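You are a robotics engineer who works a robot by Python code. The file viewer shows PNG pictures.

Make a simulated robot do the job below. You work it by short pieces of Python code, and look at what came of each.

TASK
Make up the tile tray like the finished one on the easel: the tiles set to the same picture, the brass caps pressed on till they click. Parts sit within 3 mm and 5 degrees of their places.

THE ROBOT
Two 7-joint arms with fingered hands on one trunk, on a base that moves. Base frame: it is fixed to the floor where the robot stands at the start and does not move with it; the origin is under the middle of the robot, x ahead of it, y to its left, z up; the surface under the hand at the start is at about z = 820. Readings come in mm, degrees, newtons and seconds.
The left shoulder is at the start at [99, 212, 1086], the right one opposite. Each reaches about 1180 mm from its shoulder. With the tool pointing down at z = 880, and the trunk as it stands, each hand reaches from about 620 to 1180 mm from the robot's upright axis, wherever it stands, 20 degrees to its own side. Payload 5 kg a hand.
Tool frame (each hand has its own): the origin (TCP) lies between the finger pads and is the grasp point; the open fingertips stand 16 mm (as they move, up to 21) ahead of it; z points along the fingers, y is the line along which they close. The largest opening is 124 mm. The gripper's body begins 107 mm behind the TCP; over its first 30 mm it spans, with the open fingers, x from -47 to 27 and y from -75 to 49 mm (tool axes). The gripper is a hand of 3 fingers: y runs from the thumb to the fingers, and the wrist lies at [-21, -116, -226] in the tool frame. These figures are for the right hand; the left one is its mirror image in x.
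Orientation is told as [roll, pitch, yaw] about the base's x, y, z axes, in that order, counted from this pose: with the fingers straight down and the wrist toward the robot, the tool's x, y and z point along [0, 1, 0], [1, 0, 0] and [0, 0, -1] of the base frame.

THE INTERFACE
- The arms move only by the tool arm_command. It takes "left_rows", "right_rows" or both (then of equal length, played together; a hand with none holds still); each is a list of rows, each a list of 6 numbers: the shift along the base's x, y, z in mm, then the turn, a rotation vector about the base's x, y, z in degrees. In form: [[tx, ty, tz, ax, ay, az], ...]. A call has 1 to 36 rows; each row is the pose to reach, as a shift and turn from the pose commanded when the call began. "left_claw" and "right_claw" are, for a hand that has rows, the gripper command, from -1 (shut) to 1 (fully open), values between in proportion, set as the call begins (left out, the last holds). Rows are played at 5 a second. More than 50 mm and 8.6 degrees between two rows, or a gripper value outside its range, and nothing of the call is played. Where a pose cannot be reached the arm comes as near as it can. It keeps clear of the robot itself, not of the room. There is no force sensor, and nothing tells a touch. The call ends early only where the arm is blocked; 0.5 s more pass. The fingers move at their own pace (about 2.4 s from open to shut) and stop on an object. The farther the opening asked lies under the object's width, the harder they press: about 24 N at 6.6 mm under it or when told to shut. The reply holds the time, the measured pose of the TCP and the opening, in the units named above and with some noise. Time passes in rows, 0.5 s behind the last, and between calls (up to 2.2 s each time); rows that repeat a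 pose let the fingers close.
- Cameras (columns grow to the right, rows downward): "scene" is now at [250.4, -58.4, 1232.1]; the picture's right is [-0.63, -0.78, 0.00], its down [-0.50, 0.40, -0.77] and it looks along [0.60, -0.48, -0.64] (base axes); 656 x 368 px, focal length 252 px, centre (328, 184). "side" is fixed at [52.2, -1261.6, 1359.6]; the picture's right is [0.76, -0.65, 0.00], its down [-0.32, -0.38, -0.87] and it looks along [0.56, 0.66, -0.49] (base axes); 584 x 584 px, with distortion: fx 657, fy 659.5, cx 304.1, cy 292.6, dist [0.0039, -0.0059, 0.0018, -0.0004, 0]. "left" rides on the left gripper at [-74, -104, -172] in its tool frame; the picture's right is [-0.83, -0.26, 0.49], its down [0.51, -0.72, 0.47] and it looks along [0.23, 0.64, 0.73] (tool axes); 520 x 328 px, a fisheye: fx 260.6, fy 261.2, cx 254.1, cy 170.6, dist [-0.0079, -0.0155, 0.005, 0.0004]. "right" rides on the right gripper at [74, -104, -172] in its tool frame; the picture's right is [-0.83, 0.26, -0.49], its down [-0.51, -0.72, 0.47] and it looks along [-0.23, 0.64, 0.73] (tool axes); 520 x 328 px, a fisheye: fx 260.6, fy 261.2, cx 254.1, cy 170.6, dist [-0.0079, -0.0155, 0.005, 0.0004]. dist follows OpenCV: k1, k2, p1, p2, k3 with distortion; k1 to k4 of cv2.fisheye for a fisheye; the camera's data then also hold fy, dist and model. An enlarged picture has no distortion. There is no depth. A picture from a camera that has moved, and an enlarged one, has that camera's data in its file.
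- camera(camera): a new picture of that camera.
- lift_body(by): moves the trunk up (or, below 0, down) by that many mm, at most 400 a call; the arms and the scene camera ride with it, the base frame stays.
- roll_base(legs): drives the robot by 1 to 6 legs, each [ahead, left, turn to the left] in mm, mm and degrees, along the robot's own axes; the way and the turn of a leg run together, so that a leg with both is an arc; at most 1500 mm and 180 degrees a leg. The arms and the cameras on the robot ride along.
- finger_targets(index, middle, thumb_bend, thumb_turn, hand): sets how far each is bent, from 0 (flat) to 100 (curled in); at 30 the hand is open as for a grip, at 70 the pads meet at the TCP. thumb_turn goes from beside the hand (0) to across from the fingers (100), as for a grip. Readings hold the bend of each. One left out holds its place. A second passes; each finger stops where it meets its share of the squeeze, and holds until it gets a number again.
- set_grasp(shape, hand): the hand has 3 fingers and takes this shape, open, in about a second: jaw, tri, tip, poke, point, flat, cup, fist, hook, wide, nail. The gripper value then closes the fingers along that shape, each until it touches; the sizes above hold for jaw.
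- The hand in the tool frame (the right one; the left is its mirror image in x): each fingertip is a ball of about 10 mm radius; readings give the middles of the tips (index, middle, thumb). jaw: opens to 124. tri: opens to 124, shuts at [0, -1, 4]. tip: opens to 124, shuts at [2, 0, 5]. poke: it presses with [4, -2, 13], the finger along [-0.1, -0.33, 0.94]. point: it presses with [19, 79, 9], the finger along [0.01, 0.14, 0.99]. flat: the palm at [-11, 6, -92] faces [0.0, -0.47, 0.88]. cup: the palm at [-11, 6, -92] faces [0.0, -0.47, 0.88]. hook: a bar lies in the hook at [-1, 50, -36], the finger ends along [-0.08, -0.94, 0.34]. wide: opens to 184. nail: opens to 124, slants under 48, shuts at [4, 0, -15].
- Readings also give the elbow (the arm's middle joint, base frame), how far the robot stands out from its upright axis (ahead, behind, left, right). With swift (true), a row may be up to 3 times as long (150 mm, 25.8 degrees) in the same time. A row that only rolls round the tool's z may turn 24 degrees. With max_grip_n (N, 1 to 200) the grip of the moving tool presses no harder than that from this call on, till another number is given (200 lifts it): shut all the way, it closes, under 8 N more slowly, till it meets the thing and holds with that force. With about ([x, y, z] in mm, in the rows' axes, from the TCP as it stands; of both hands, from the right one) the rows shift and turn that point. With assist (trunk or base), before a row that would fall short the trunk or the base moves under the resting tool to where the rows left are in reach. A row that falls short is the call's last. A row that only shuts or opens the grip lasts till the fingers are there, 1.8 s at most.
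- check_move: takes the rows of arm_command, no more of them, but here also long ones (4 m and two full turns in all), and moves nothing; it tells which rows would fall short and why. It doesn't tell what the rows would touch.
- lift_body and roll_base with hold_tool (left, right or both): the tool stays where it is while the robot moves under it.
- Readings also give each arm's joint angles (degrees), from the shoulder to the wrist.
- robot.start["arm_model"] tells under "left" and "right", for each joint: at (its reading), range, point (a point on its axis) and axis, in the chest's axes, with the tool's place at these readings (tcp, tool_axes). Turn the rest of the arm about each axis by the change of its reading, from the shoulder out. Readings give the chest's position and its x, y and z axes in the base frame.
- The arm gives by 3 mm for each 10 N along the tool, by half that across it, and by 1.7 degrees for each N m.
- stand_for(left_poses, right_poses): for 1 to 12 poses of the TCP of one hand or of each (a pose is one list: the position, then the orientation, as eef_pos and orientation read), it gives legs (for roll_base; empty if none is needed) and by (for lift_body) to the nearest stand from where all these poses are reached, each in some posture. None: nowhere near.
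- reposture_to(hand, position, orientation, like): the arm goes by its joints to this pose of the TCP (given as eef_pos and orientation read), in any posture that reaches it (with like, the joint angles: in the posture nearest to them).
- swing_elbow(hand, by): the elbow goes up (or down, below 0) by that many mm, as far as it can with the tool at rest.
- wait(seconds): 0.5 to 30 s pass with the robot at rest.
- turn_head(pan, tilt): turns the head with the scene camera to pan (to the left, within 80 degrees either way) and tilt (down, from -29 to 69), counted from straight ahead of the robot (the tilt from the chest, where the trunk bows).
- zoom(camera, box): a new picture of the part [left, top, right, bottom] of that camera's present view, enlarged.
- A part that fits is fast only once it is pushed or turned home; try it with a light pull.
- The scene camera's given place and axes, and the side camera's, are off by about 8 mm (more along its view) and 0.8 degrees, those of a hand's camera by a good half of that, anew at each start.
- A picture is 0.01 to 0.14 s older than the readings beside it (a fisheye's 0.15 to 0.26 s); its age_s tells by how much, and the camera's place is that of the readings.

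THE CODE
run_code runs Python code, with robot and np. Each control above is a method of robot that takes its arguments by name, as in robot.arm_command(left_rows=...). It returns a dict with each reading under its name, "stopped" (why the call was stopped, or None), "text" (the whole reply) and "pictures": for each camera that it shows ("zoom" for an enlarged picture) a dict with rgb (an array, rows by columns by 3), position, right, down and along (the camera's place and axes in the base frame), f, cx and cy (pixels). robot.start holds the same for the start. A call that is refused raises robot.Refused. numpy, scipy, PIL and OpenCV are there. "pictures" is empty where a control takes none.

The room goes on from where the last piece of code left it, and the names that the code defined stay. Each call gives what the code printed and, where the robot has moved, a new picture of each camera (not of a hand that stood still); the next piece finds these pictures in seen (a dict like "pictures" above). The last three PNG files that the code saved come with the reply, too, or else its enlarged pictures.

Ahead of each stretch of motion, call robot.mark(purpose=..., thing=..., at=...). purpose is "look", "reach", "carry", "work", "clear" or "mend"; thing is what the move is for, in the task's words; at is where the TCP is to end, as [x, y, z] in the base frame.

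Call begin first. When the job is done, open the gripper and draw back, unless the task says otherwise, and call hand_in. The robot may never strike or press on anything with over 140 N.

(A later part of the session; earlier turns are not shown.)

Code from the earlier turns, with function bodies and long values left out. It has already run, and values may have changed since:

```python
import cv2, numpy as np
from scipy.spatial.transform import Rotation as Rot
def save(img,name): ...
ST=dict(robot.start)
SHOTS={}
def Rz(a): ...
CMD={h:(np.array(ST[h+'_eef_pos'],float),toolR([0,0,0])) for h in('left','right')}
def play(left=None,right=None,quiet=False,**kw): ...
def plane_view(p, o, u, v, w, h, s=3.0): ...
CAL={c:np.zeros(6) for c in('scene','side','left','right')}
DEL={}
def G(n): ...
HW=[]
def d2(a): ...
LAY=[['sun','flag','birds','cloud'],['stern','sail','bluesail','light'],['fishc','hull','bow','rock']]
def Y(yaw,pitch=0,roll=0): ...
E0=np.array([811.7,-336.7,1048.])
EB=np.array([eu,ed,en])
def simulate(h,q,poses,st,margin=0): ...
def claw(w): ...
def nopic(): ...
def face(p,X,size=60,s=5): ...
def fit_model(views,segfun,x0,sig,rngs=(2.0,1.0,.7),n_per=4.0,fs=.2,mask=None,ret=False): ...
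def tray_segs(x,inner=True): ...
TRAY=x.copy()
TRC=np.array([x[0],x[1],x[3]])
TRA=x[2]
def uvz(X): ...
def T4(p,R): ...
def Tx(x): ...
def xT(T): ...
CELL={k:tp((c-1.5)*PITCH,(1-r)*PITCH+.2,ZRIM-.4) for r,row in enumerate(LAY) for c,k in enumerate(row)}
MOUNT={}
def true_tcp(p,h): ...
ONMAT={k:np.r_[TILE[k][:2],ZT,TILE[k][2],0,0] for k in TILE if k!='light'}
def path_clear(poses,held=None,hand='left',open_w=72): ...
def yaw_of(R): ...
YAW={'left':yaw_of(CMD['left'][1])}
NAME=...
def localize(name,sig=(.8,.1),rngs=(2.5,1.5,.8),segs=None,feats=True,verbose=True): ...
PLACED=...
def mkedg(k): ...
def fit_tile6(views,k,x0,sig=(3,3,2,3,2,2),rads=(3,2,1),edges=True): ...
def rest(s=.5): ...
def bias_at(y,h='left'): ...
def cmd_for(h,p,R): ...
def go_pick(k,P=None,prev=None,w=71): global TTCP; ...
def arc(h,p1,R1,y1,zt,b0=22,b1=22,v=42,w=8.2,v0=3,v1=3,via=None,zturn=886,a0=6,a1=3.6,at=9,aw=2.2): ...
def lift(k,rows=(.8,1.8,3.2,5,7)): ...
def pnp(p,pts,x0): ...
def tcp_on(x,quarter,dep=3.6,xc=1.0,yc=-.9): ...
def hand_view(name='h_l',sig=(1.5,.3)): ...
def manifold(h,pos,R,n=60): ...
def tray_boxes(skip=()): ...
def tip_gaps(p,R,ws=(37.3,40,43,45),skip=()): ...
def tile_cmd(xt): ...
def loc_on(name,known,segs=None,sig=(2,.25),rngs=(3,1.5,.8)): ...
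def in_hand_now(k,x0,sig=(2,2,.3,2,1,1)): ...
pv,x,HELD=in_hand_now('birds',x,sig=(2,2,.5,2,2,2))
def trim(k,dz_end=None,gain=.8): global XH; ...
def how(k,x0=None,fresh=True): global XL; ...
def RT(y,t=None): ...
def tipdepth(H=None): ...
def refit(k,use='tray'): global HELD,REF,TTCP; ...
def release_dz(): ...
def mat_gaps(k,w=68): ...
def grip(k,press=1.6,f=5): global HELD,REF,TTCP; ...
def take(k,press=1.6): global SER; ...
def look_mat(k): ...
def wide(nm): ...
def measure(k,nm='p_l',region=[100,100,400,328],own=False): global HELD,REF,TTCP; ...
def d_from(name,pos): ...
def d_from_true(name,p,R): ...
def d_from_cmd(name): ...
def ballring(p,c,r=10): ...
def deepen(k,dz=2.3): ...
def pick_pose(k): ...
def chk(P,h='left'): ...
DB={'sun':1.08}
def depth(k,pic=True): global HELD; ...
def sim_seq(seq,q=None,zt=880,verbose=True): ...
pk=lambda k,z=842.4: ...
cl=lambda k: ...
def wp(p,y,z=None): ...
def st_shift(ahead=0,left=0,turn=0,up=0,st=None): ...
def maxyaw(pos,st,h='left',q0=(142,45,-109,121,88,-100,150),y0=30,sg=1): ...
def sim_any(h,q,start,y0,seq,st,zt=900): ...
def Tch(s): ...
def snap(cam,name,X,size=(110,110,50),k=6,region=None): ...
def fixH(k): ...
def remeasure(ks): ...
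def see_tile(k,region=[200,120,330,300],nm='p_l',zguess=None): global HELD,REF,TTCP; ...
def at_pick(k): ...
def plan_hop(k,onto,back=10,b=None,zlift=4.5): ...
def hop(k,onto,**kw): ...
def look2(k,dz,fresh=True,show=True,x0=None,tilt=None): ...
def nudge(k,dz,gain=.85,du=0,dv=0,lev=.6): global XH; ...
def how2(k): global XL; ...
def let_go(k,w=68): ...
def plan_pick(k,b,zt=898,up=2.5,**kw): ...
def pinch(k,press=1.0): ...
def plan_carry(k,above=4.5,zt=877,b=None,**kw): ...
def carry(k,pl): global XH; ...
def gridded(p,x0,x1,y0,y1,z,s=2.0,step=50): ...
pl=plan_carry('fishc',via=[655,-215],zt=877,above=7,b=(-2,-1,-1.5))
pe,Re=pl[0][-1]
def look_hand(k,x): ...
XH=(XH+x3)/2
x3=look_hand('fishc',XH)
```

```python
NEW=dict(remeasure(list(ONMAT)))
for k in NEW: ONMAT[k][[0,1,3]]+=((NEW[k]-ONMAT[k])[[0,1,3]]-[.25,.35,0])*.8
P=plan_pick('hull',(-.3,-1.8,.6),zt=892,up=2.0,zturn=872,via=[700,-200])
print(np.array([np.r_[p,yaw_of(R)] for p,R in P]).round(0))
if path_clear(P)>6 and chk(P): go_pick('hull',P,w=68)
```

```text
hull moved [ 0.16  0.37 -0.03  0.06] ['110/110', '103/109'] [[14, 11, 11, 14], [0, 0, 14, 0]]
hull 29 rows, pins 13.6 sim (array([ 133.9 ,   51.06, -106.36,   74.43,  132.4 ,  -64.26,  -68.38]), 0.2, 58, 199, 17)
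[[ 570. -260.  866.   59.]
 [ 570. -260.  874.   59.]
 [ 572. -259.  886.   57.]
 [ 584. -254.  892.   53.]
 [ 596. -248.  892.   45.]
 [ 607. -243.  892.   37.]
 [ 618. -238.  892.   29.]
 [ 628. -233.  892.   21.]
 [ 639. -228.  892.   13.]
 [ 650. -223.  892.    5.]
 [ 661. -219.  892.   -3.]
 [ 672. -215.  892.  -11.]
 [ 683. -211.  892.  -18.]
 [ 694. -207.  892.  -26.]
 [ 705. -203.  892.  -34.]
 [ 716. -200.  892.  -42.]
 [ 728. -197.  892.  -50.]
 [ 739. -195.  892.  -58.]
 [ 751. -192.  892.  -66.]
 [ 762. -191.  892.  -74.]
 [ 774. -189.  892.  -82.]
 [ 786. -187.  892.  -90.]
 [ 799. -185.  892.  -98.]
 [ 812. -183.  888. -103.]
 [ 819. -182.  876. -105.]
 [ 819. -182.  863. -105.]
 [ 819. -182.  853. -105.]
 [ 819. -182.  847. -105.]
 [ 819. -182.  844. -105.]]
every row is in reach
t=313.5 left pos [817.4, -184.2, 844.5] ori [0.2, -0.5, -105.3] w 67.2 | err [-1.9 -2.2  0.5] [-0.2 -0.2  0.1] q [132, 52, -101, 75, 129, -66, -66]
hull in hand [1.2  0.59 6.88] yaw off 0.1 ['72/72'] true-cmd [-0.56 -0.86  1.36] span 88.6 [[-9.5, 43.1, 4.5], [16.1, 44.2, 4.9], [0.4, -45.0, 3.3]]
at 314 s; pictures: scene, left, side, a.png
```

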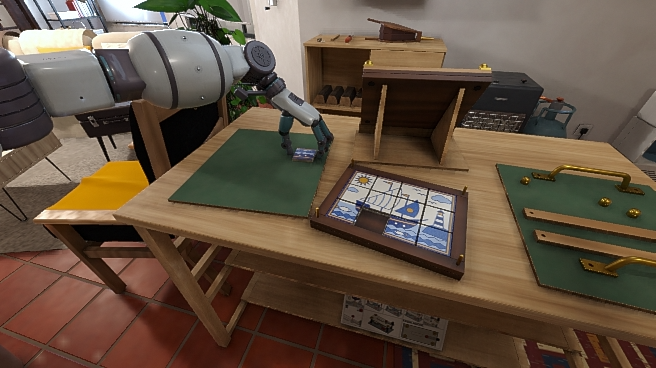

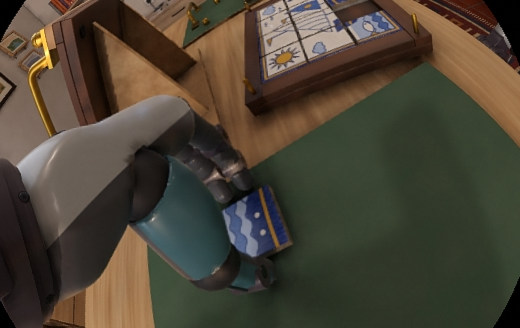

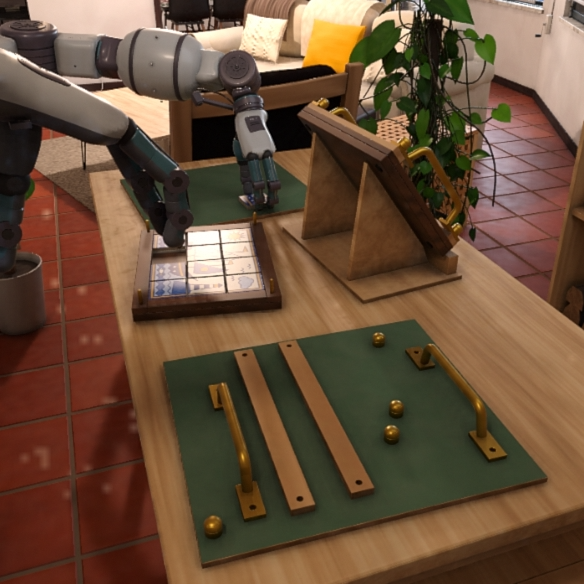

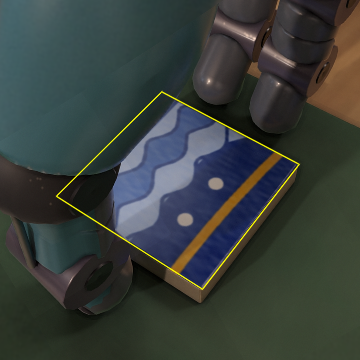

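```python
k='hull'; p,R=CMD['left']; y=YAW['left']; dA=HELD[2,3]; zA=p[2]
q=p+d2(y+90)*(HELD[0,3]-1.0)+d2(y)*(HELD[1,3]-.1)*.7
robot.mark(purpose='reach',thing=NAME[k],at=pick_pose(k)[0].round().tolist())
play(left=[(np.r_[q[:2],zA-d],R) for d in(1.5,2.8,3.5)],left_claw=claw(61),max_grip_n=5); rest(); see_tile(k); nopic()
print('came down',dA-HELD[2,3])
```

```text
t=315.1 left pos [817.7, -184.2, 844.8] ori [0.3, -0.2, -105.3] w 59.1 | err [-1.7 -1.9  4.2] [ 0.1 -0.3  0.1] q [131, 52, -101, 75, 129, -66, -66]
hull in hand [ 1.43 -0.58  5.7 ] yaw off 0.1 ['70/70'] true-cmd [-1.2  -1.55  3.7 ] span 81.8 [[-9.4, 40.5, 4.9], [16.5, 39.6, 4.0], [-0.4, -41.8, 4.2]]
came down 1.1746855016733662
at 316 s; pictures: scene, left, side, n.png
```

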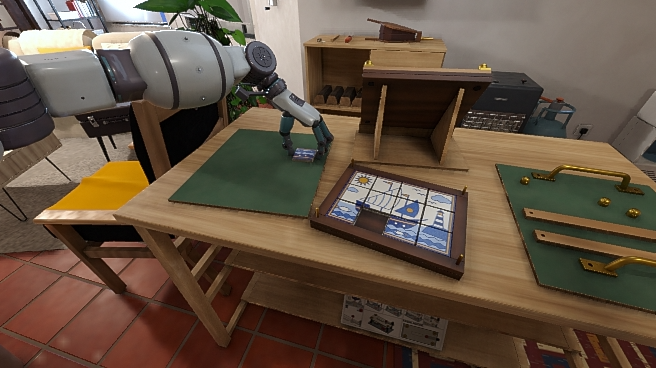

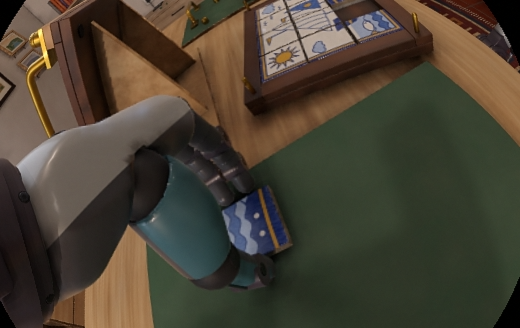

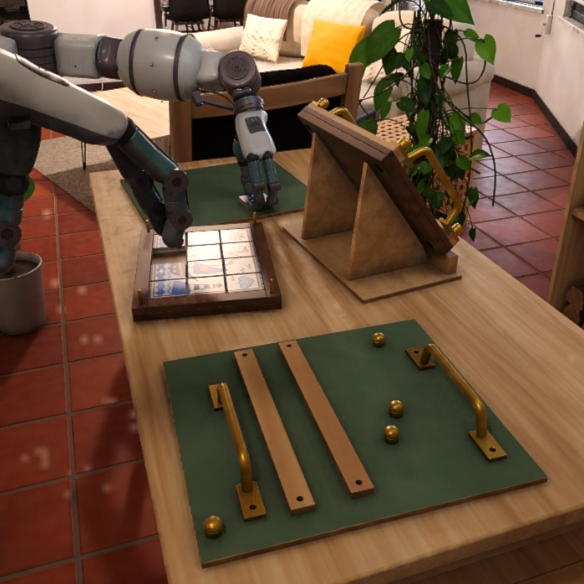

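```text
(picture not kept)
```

```python
p,R=CMD['left']; c=zA-1.17; DB['hull']=1.55
play(left=[(np.r_[p[:2],c+d],R) for d in(-1.2,-.6,-.5,-.4,-.3,-.2)],left_claw=claw(44),max_grip_n=5); see_tile('hull'); SER=[]
d=lift('hull',rows=(.3,.7,1.4,2.6,4.5)); print(d,tipdepth())
```

```text
t=316.9 left pos [817.2, -184.4, 844.5] ori [0.3, -0.3, -105.3] w 53.4 | err [-2.2 -2.1  1.8] [-0.  -0.3  0.1] q [131, 52, -101, 75, 129, -66, -66]
hull in hand [ 1.18 -1.12  5.08] yaw off 0.65 ['70/70'] true-cmd [-1.1  -2.14  0.94] span 74.6 [[-9.5, 34.9, 3.3], [16.0, 34.4, 5.4], [0.1, -39.9, 3.6]]
t=318.3 in hand [ 1.02 -0.89  5.23] change [-0.21 -0.18 -0.15  0.6  -1.01 -0.58] ['67/69'] [[-8.5, 33.9, 4.8], [16.0, 34.4, 5.4], [0.4, -40.8, 4.2]] {'middle': (0.4, 0.8), 'index': (1.7, 0.8), 'thumb': (1.0, -4.5), 'kn': (1.0, 2.0)}
  corrected [ 0.35 -1.8   3.68]
3.6762010458881607 [0.38 0.78 0.17]
at 318 s; pictures: scene, left, side, a.png
```

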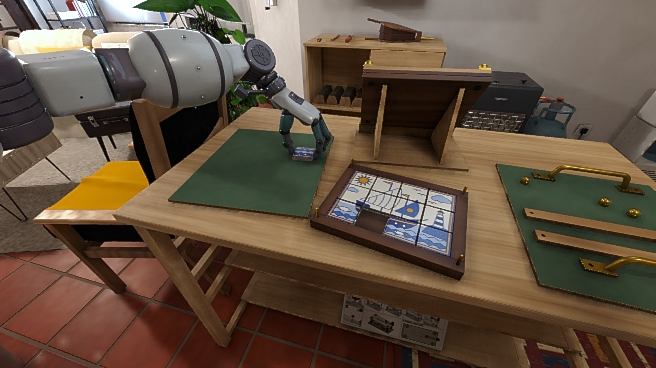

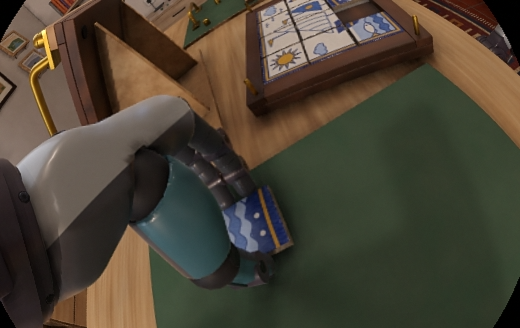

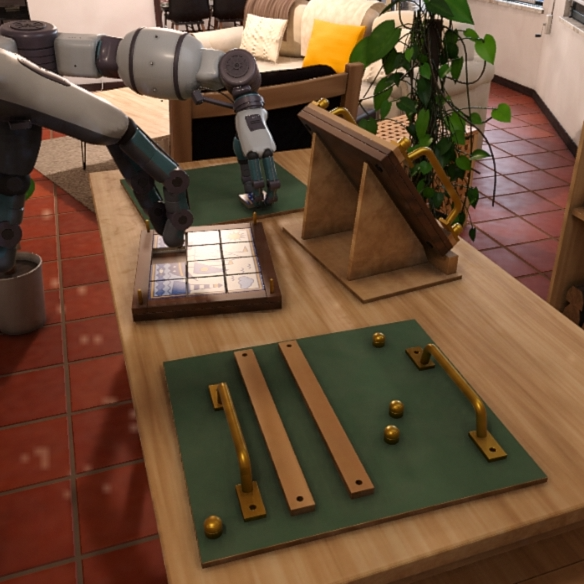

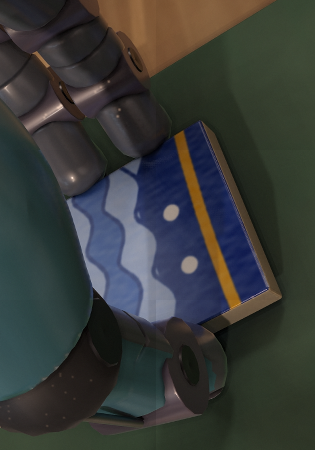

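```python
DB['hull']=1.0; depth('hull',pic=False)
p,R=CMD['left']; y0=YAW['left']; y1=35.
e0=Rot.from_matrix(Y(y0).T@R).as_rotvec()
N=21; t=np.linspace(0,1,N+1)[1:]
def ease(t,a=.15):
    vm=1/(1-a); return np.where(t<a,vm*t*t/(2*a),np.where(t>1-a,1-vm*(1-t)**2/(2*a),vm*(t-a/2)))
s=ease(t); pe=np.array([668,-168,851.])
P=[(p+(pe-p)*si+[0,12*np.sin(np.pi*si),1.5*np.sin(np.pi*min(si*1.5,1))],Y(y0+(y1-y0)*si)@Rot.from_rotvec(e0).as_matrix()) for si in s]
print(np.diff(s).max()*(y1-y0),path_clear(P,held='hull'),simulate('left',np.array(ST['left_joint angles']),P,ST))
print('least distance to the tray side',min(-uvz(a)[0]-145 for a,b in P))
if chk(P):
    robot.mark(purpose='carry',thing=NAME['hull'],at=(CELL['hull']+[0,0,16]).round().tolist())
    play(left=P); YAW['left']=y1; d=depth('hull'); print(d,tipdepth())
```

```text
t=318.3 in hand [ 1.02 -0.89  5.23] change [-0.21 -0.18 -0.16  0.6  -1.01 -0.58] ['67/69'] [[-8.5, 33.9, 4.8], [16.0, 34.4, 5.4], [0.4, -40.8, 4.2]] {'middle': (0.3, 0.8), 'index': (1.7, 0.8), 'thumb': (1.0, -4.5), 'kn': (0.9, 2.0)}
  corrected [ 0.59 -1.48  4.23]
7.863427586296263 60.8 (array([ 146.91,   47.98, -116.97,  119.39,   67.91,  -97.59,  129.9 ]), 0.3, 58, 199, 16)
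least distance to the tray side 78.75845736133147
every row is in reach
t=323.2 left pos [665.9, -170.1, 851.6] ori [0.4, -0.5, 35.0] w 52.0 | err [-2.1 -2.1  0.6] [0.4 0.1 0. ] q [145, 48, -115, 119, 67, -99, 130]
t=323.2 in hand [ 1.23 -1.09  5.91] change [ 0.04 -0.05 -0.84 -0.2  -2.08  0.03] ['70/70'] [[-8.5, 33.9, 4.8], [16.0, 34.4, 5.4], [0.2, -39.0, 3.8]] {'middle': (24.0, -23.0), 'index': None, 'thumb': (-1.0, -21.0), 'kn': None}
  corrected [ 0.8  -1.68  4.91]
4.910329124541136 [-0.63  0.23 -1.47]
at 323 s; pictures: scene, left, side, a.png
```

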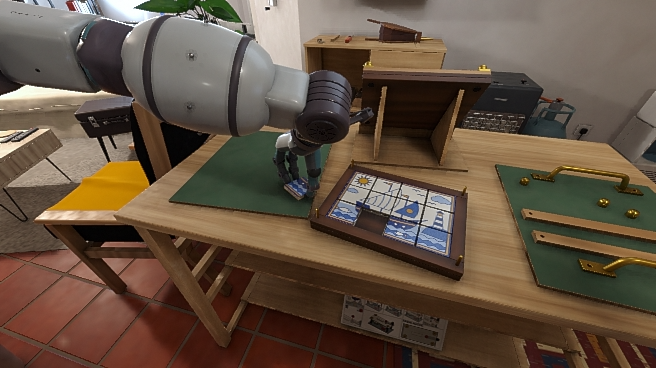

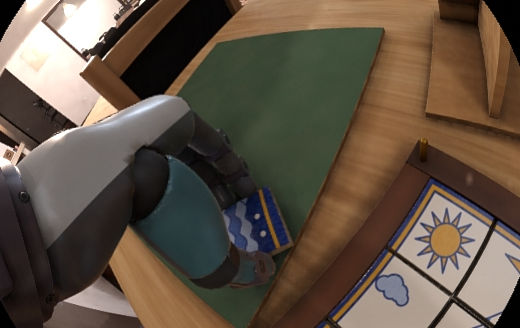

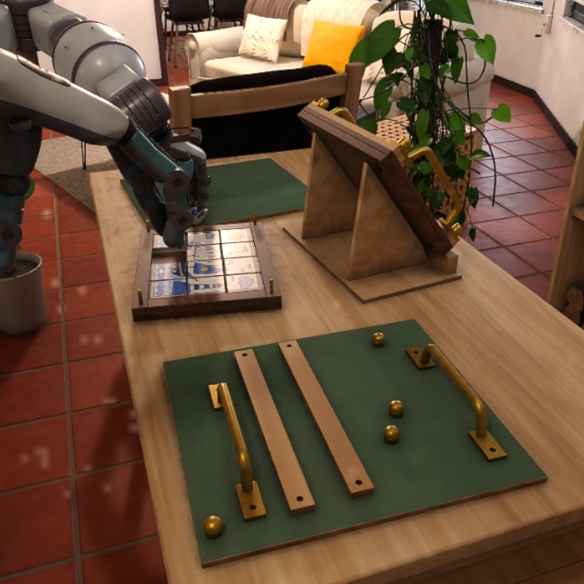

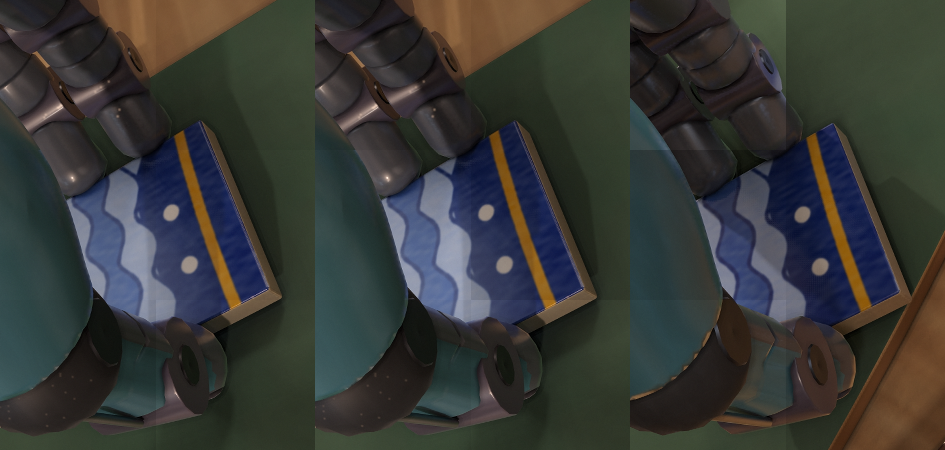

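```python
for via in (None,[625,-240]):
    pl=plan_carry('hull',via=via,zt=872,above=4.5,b=(-1.3,-1.7,-1.3),b0=5,b1=8,zturn=858,v=36)
    print(np.array([np.r_[p,yaw_of(R)] for p,R in pl[0]]).round(0)[:7])
pe,Re=pl[0][-1]
if chk(pl[0][:-1]+[(pe-[0,0,5],Rz(2)@Re),(pe-[0,0,5],Rz(4)@Re)]): carry('hull',pl)
```

```text
hull 16 rows, to yaw 58.9 pins 25.8 sim (array([ 140.48,   25.47, -106.03,  113.96,   89.91, -112.55,  169.97]), 0.3, 151, 217, 7)
[[ 668. -168.  854.   35.]
 [ 668. -168.  861.   35.]
 [ 668. -168.  869.   35.]
 [ 664. -172.  872.   36.]
 [ 656. -181.  872.   36.]
 [ 644. -194.  872.   39.]
 [ 629. -211.  872.   42.]]
hull 16 rows, to yaw 58.9 pins 32.3 sim (array([ 140.42,   25.49, -105.96,  113.96,   89.88, -112.61,  169.97]), 0.3, 151, 217, 7)
[[ 668. -168.  854.   35.]
 [ 668. -168.  861.   35.]
 [ 668. -168.  869.   35.]
 [ 665. -173.  872.   36.]
 [ 659. -184.  872.   37.]
 [ 650. -199.  872.   39.]
 [ 637. -218.  872.   42.]]
every row is in reach
every row is in reach
t=326.6 left pos [536.5, -312.9, 869.2] ori [-2.0, -0.7, 58.9] w 52.0 | err [-1.  -2.1  1.1] [ 0.3 -0.   0.1] q [150, 22, -116, 114, 96, -104, 170]
t=327.1 in hand [ 1.14 -1.05  5.94] change [-0.05 -0.06 -0.87 -0.04 -2.17 -0.48] ['70/70'] [[-8.5, 33.9, 4.8], [16.0, 34.4, 5.4], [0.2, -39.0, 3.8]] {'middle': None, 'index': None, 'thumb': None, 'kn': (-0.6, 3.1)}
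  corrected [ 0.71 -1.64  4.94]
hull off u,v,z [ 0.65 -0.27 16.79] yaw -0.45 tilt [ 0.44 -0.33] ['109/109', '12/12'] [[6, 3, 5, 0], [10, 1, 2, 9]] | from the hand: yaw 0.15 tilt [-0.09 -0.51]
true-cmd [-1.74 -2.26 -0.07]
tips [-1.01 -0.11 -1.16] release at 10.700000000000001
at 327 s; pictures: scene, left, side, a.png
```

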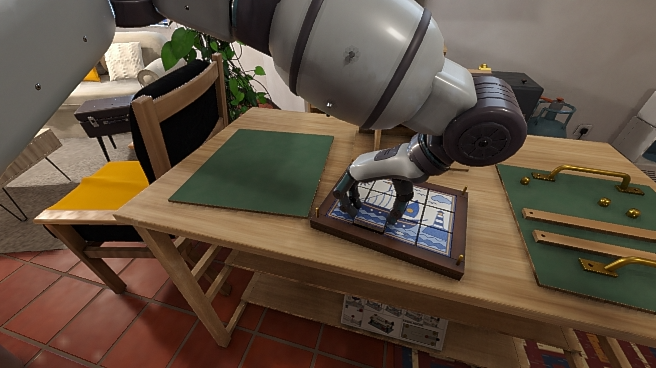

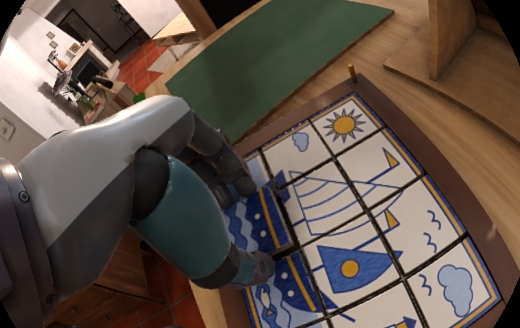

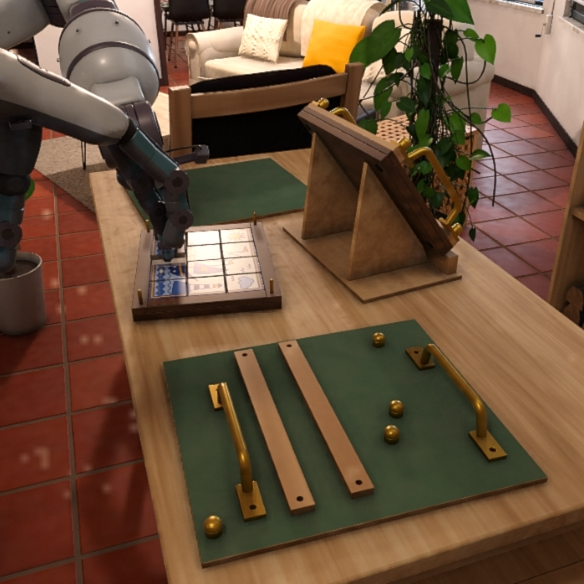

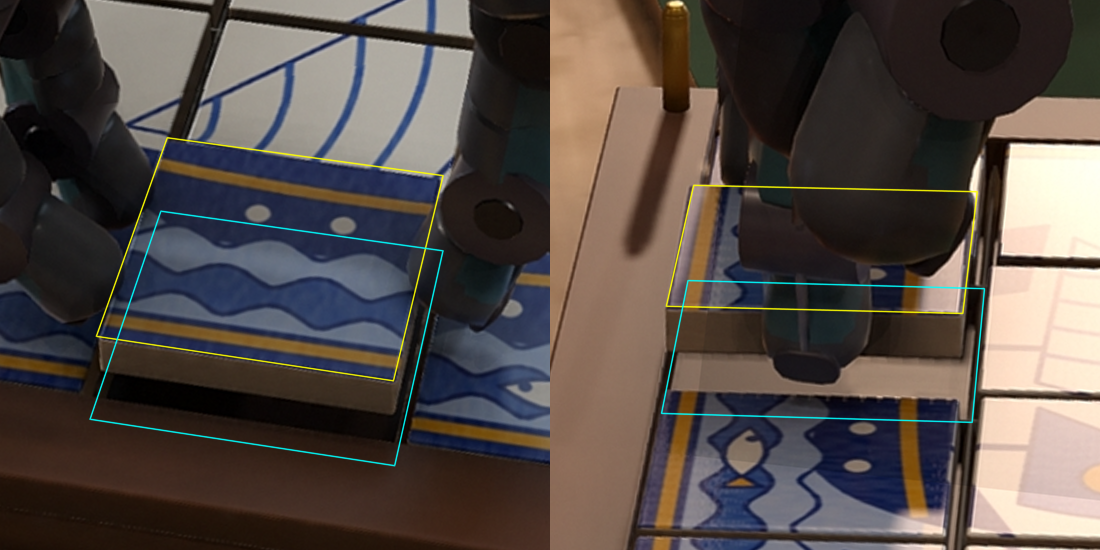

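```python
nudge('hull',10.7,gain=.85,lev=.5); x3=look_hand('hull',XH)
```

```text
t=328.5 left pos [536.0, -311.4, 862.2] ori [-1.6, -0.5, 59.3] w 52.0 | err [-1.7 -1.1  0.2] [0.1 0.2 0.1] q [149, 22, -116, 114, 96, -103, 170]
hull off u,v,z [ 0.53 -0.45  9.47] yaw -0.15 tilt [-0.17 -0.46] ['109/109', '16/19'] [[5, 1, 6, 0], [9, 3, 3, 8]] | from the hand: yaw 0.53 tilt [-0.41 -0.45]
true-cmd [-2.05 -2.57 -1.31]
  h_l d [ 0.47 -0.1   0.23 -0.05 -0.18  0.08] rim [ 0 74 55 11  8 57 11 10] div 0 of 0 feats 130
  hand camera: off [ 0.14 -0.88  9.06] yaw 0.63 tilt [-0.87 -0.85] ['69/69']
  hand+head: off [ 0.59 -0.64  9.66] yaw 0.31 tilt [-0.28  0.02] ['69/69', '109/109']
at 329 s; pictures: scene, left, side, a.png
```

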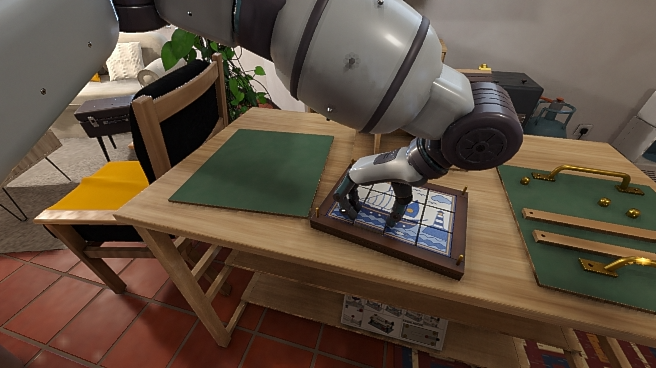

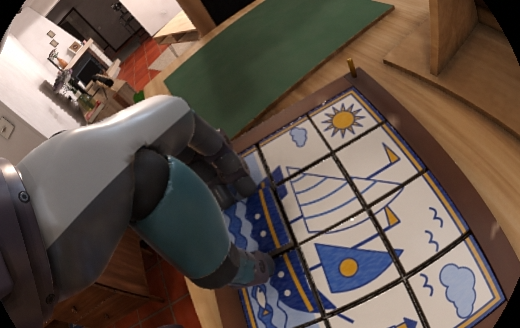

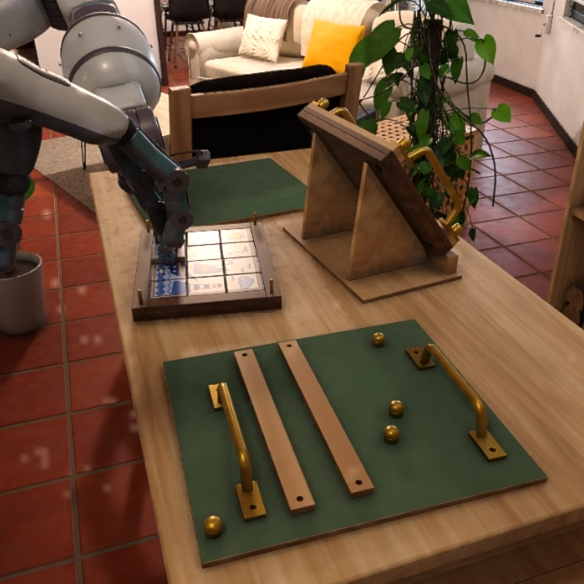

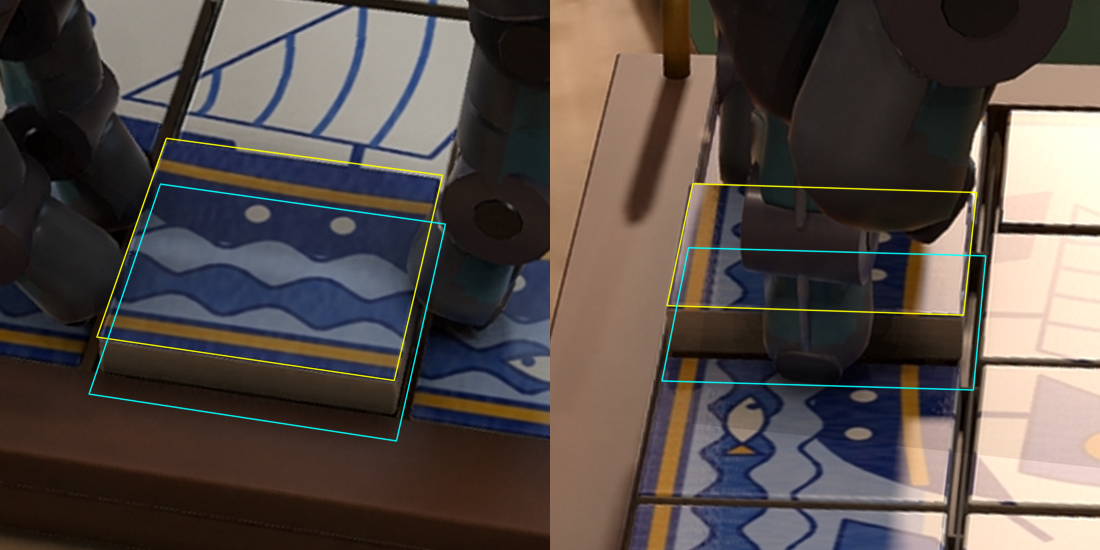

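```python
print(let_go('hull',w=66))
```

```text
hull lies off u,v,z [-0.09 -0.18  0.13] yaw -0.5 tilt [ 0.04 -0.46] ['110/110', '21/25'] [[6, 0, 7, 13], [11, 0, 8, 9]]
True
at 330 s; pictures: scene, left, side, a.png
```

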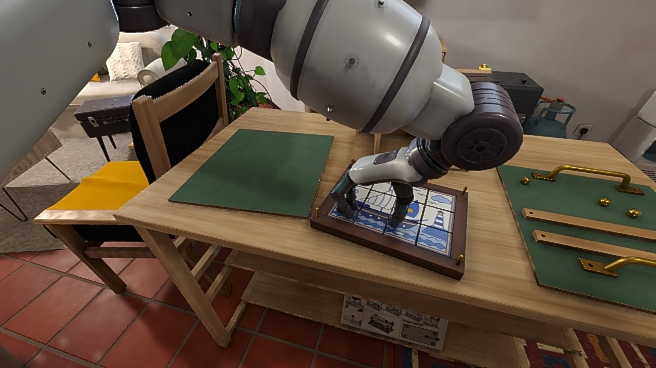

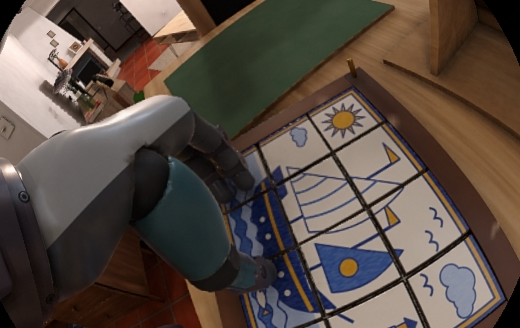

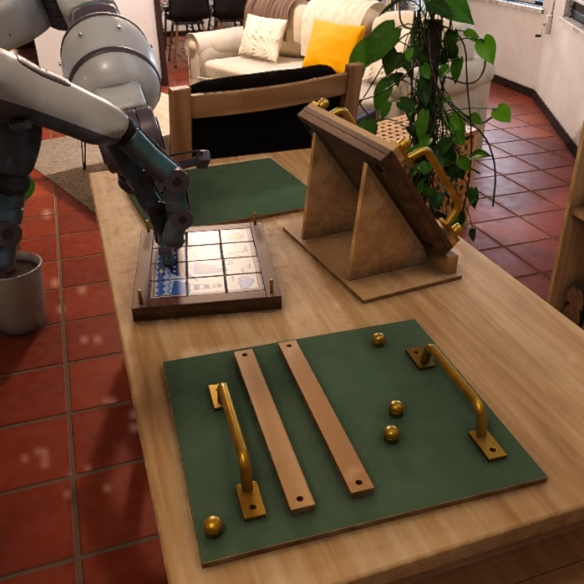

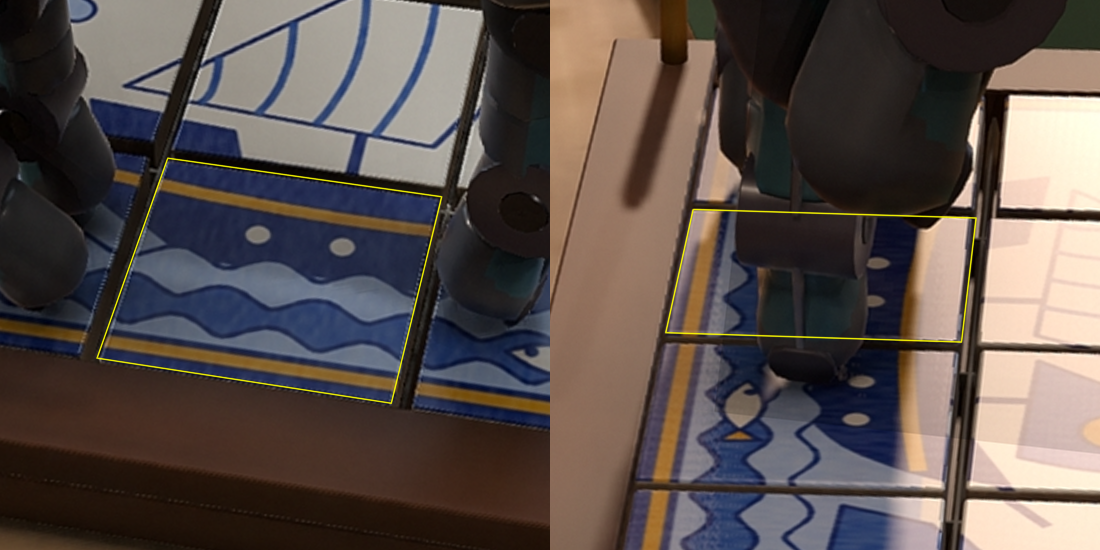

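```python
P=arc('left',[640,30,935],Y(-55),-55,935,zturn=880,b0=45,b1=.01,v=42,v1=4)
print(len(P),path_clear(P),simulate('left',np.array(ST['left_joint angles']),P,ST)); print(np.array([np.r_[p,yaw_of(R)] for p,R in P]).round(0)[:8])
if path_clear(P)>8 and chk(P):
    robot.mark(purpose='clear',thing='tile tray',at=[640,30,935]); play(left=P); YAW['left']=-55; rest()
    c=np.r_[TRC[:2],850]; V=[snap('scene','h_sc',c,(350,350,30)),snap('side','h_sd',c,(350,350,30))]
    xt,info=fit_model(V,tray_segs,TRAY,[3,3,1,.3,.01,.01,.01,.01],rngs=(2.5,1.2,.8)); print('tray moved',(xt-TRAY)[:4].round(2),info['ok'],'/',info['n'])
    V=[localize('h_sc',(.5,.03),verbose=False),localize('h_sd',(.05,.005),verbose=False)]
    for row in LAY:
        for k in row:
            x,inf=fit_tile6(V,k,np.r_[CELL[k],TRA,0,0],(2,2,3,3,4,4),(4,3,2,1)); e=uvz(x[:3])-uvz(CELL[k])
            print(f'{k:9s}',e.round(2),round((x[3]-TRA+180)%360-180,2),x[4:].round(2),inf['nf'])
            if abs(e[2])<1: PLACED[k]=x
    save(plane_view(V[0],np.r_[TRC[:2],846.3],d2(TRA-90),d2(TRA),310,250,3.5),'a.png')
```

```text
21 36.5 (array([ 167.9 ,   94.21, -120.28,  123.49,   93.43,  -64.17,    1.01]), 0.2, 190, 193, 15)
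[[ 538. -310.  865.   59.]
 [ 538. -310.  873.   59.]
 [ 538. -310.  886.   59.]
 [ 538. -310.  904.   57.]
 [ 540. -303.  923.   52.]
 [ 545. -285.  933.   45.]
 [ 552. -261.  935.   37.]
 [ 560. -238.  935.   29.]]
every row is in reach
t=334.9 left pos [640.2, 28.6, 937.1] ori [0.3, 0.0, -54.8] w 65.5 | err [ 0.2 -1.4  2.1] [ 0.2 -0.2  0.2] q [145, 94, -99, 124, 94, -62, 2]
tray moved [ 0.18  0.01 -0.05 -0.09] 762 / 828
sun       [-0.91 -0.06  0.28] -0.04 [-0.03 -0.22] ['109/109', '77/87']
flag      [-0.27  0.35  0.25] 0.05 [ 0.32 -0.35] ['84/84', '76/76']
birds     [-0.12  1.3   0.31] -0.02 [ 0.18 -0.39] ['84/90', '72/81']
cloud     [0.31 0.36 0.3 ] 0.43 [ 0.19 -0.08] ['107/107', '107/107']
stern     [-0.59  0.6   0.16] -0.11 [-0.01 -0.37] ['71/81', '0/0']
sail      [ 0.15 -0.75  0.22] -0.1 [-0.19 -0.24] ['110/110', '59/59']
bluesail  [-0.61  0.1   0.28] -0.29 [-0.22 -0.22] ['90/90', '72/72']
light     [ 0.65 -0.62  0.25] -0.32 [-0.17 -0.26] ['101/101', '101/101']
fishc     [-0.56 -0.48  0.26] 0.11 [-0.3  -0.07] ['110/110', '27/28']
hull      [ 0.1  -0.45  0.32] -0.24 [-0.08 -0.32] ['110/110', '106/107']
bow       [ 0.44 -0.66  0.31] -0.2 [-0.24 -0.29] ['110/110', '109/109']
rock      [ 0.33 -0.5   0.28] 0.31 [-0.21 -0.2 ] ['110/110', '110/110']
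at 335 s; pictures: scene, left, side, a.png
```

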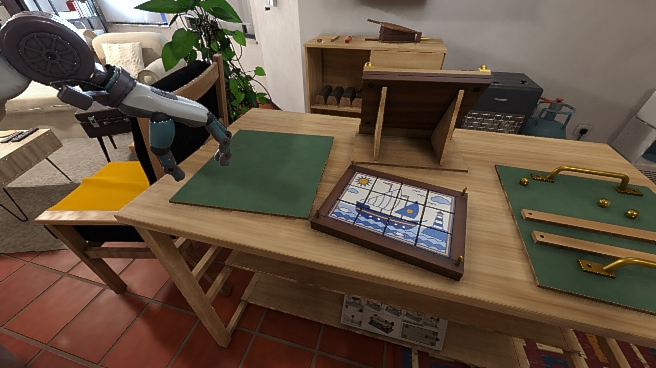

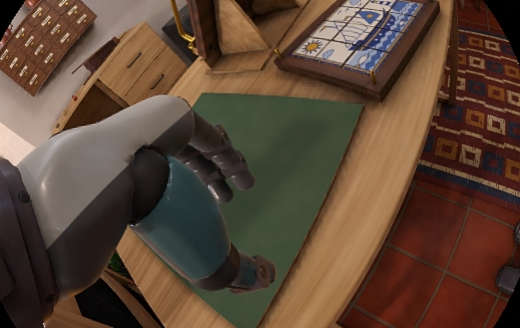

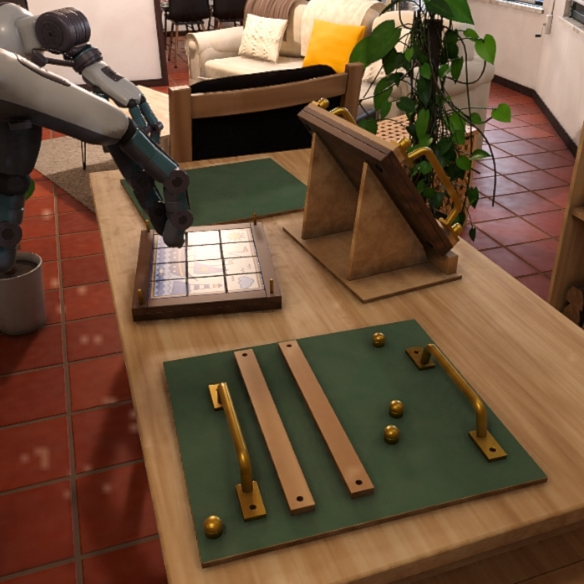

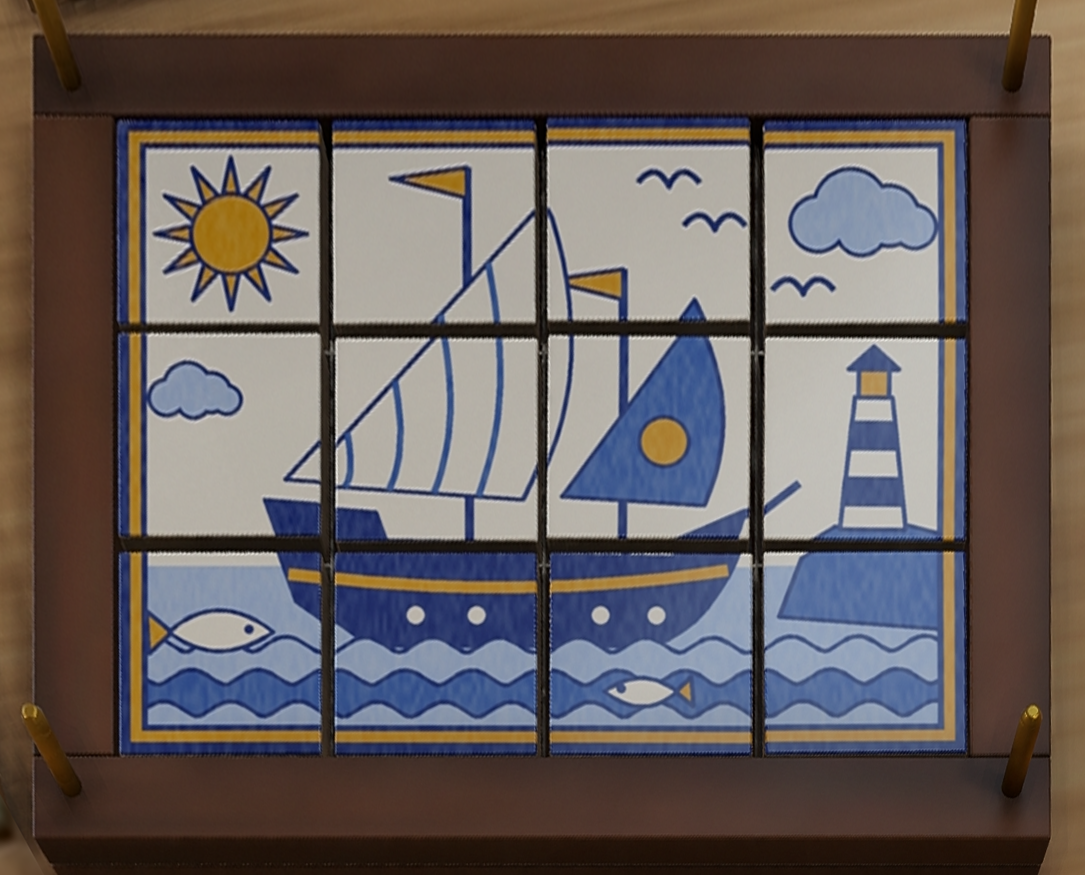

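```python
print({k:(v['cam'],v['st']['t'],v['rgb'].shape) for k,v in SHOTS.items()})
print(E0,EB)
ce=E0+EB[0]*145+EB[1]*115+EB[2]*30
for i,nm in enumerate(('r1','r2')):
    try: save(face(G(nm),ce,420,2.4),f'e{i}.png')
    except Exception as ex: print(nm,ex)
print({k:(v['X'].round(1) if isinstance(v,dict) and 'X' in v else v) for k,v in (HW.items() if isinstance(HW,dict) else enumerate(HW))})
```

```text
{'sc0': ('scene', 0.0, (1840, 3280, 3)), 'sd0': ('side', 0.0, (2920, 2920, 3)), 'r0': ('right', 0.0, (1640, 2600, 3)), 'l0': ('left', 0.0, (1640, 2600, 3)), 'r1': ('right', 3.4, (1968, 3120, 3)), 'l1': ('left', 8.2, (1640, 2600, 3)), 'r2': ('right', 8.2, (1640, 2600, 3)), 'sc1': ('scene', 8.2, (1840, 3280, 3)), 'sd1': ('side', 8.2, (2920, 2920, 3)), 'sc2': ('scene', 15.8, (1840, 3280, 3)), 'l2': ('left', 15.8, (1640, 2600, 3)), 'r3': ('right', 15.8, (1640, 2600, 3)), 'l3': ('left', 17.5, (1968, 3120, 3)), 'tmp_sd': ('side', 17.5, (3504, 3504, 3)), 'tmp_sc': ('scene', 17.5, (2208, 3936, 3)), 'g_l': ('left', 23.8, (1968, 3120, 3)), 'g_sc': ('scene', 23.8, (2208, 3936, 3)), 'g_sd': ('side', 23.8, (3504, 3504, 3)), 'h_l': ('left', 329.0, (1968, 3120, 3)), 'h_sc': ('scene', 335.4, (2208, 3936, 3)), 'h_sd': ('side', 335.4, (3504, 3504, 3)), 'sc3': ('scene', 28.8, (1840, 3280, 3)), 'sd3': ('side', 28.8, (2920, 2920, 3)), 'r4': ('right', 28.8, (1640, 2600, 3)), 'l4': ('left', 28.8, (1640, 2600, 3)), 'p_l': ('left', 316.9, (1968, 3120, 3)), 't_sc': ('scene', 307.3, (2208, 3936, 3)), 't_sd': ('side', 307.3, (3504, 3504, 3)), 't2': ('side', 61.7, (3504, 3504, 3)), 'd_l': ('left', 327.1, (1968, 3120, 3)), 't_l': ('left', 76.4, (1968, 3120, 3)), 't_r': ('right', 76.4, (1968, 3120, 3)), 'w0': ('left', 180.1, (1968, 3120, 3)), 'w1': ('left', 182.0, (1968, 3120, 3)), 'p_l2': ('left',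 185.3, (1968, 3120, 3))}
[ 811.7 -336.7 1048. ] [[-0.25 -0.97  0.  ]
 [ 0.57 -0.15 -0.81]
 [ 0.78 -0.2   0.59]]
{0: array([ 526.6, -659.7,  838.3]), 1: array([ 422.3, -906.7,  838.3]), 2: array([ 466.3, -637.3,  838.3]), 3: array([ 360.1, -883.6,  838.3]), 4: array([ 655.4, -781.9,  834.2]), 5: array([ 575.8, -966.4,  834.2]), 6: array([ 399.2, -674.2,  834.1]), 7: array([ 318.1, -858.2,  834.2]), 8: array([ 726.9, -715.8,  827.8]), 9: array([  592.9, -1028. ,   827.8]), 10: array([ 245.4, -878.9,  827.8]), 11: array([ 378.3, -566.3,  827.8])}
at 335 s; pictures: e0.png, e1.png
```

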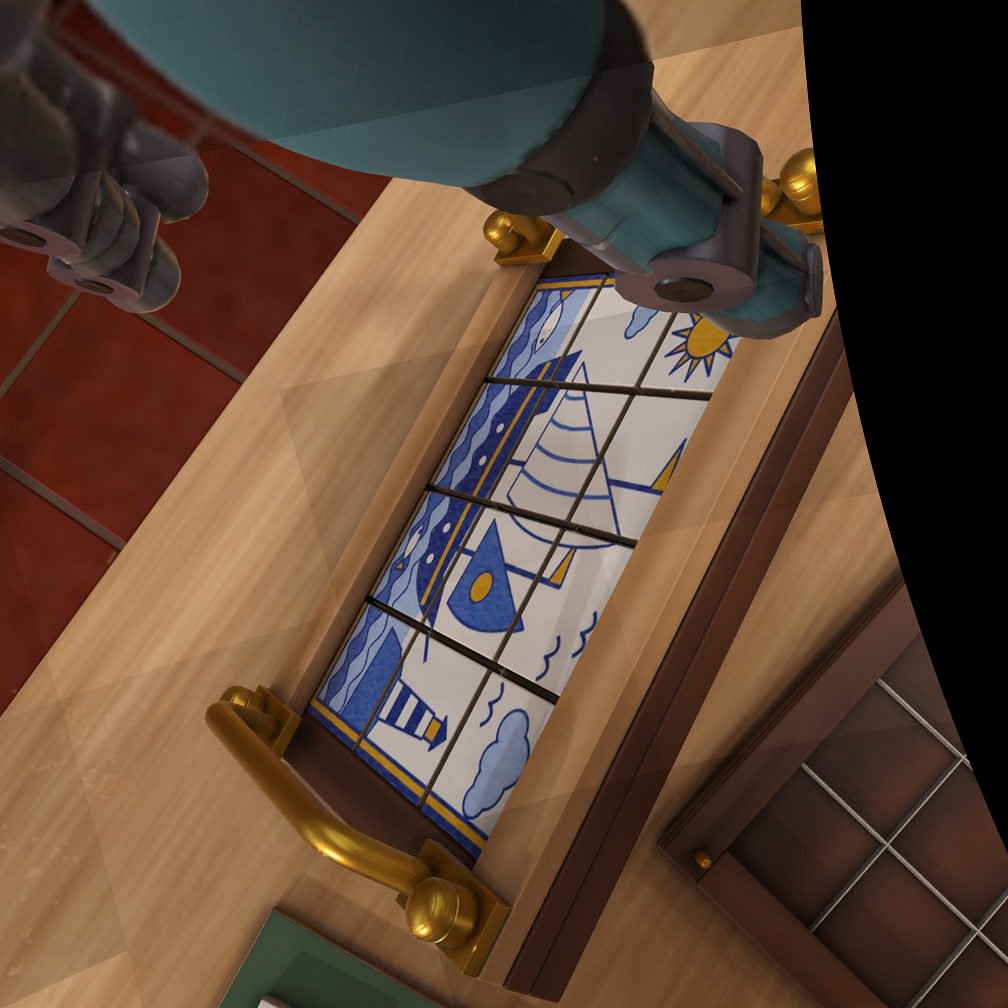

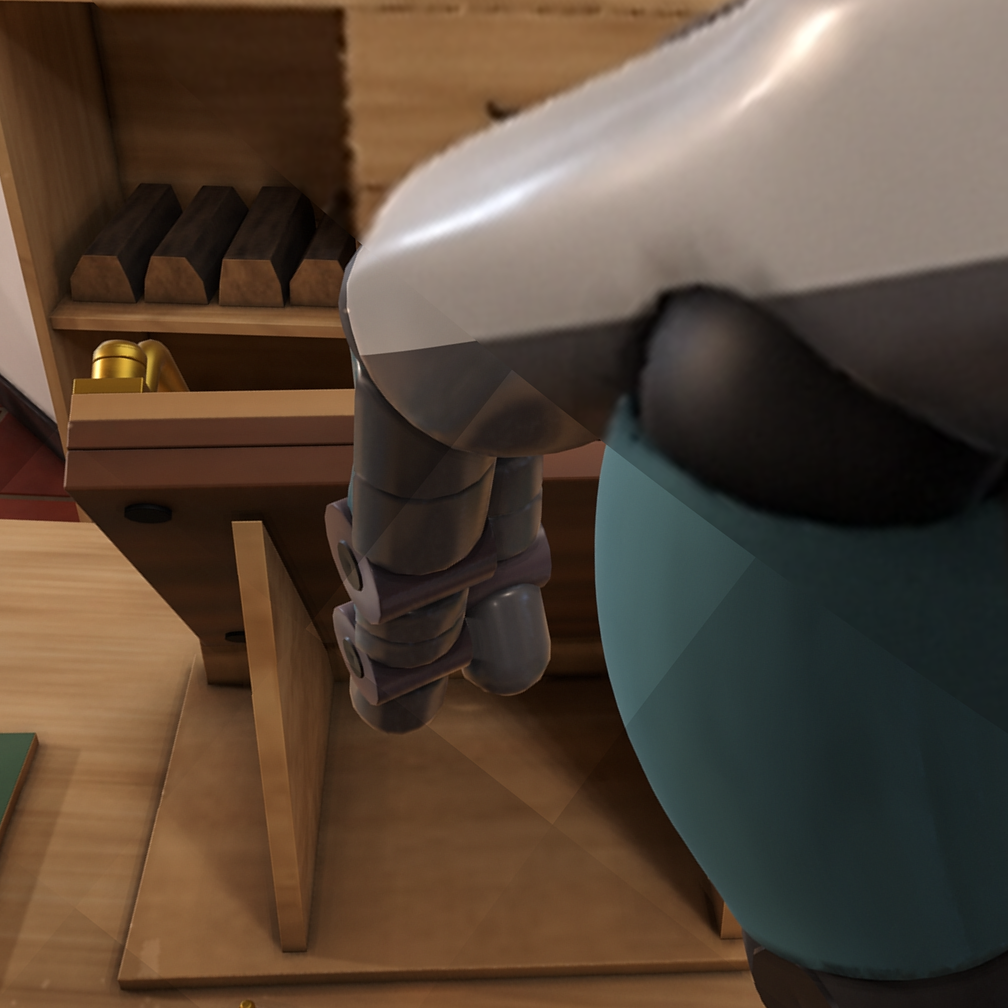

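```python
cm=np.array([470,-800,840.])
snap('side','m_sd',None,region=[150,310,560,575]); snap('right','m_r',None,region=[0,20,330,310]); snap('scene','m_sc',None,region=[490,150,656,320])
print(MOUNT['right'], CAL['right'], DEL['r3'])
DEL['m_r']=DEL['r3'].copy(); pr=localize('m_r',(3,.3),rngs=(6,3,1.5,.8))
print('right true-cmd',(true_tcp(pr,'right')[0]-CMD['right'][0]).round(2))
def top(nm,c,yaw,w,h,z,s=3): return plane_view(G(nm),np.r_[c[:2],z],d2(yaw-90),d2(yaw),w,h,s)
save(np.vstack([top(n,[445,-772],-23,330,190,838.3,3) for n in('m_sd','m_r')]),'a.png')
save(top('m_sc',[445,-772],-23,330,190,838.3,3),'b.png')
```

```text
(array([  78.3 , -103.42, -176.16]), array([[-0.83,  0.25, -0.5 ],
       [-0.5 , -0.72,  0.48],
       [-0.24,  0.65,  0.72]])) [-1.37 -4.57 -3.66  0.1   0.88  0.39] [ 0.12  0.24 -0.18 -0.04  0.03 -0.02]
  m_r d [-0.93 -0.65 -0.4   0.17  0.12 -0.14] rim [65 95 44 86 59 64 53 12] div 0 of 0 feats 217
right true-cmd [-2.63 -0.86  1.28]
at 335 s; pictures: a.png, b.png
```

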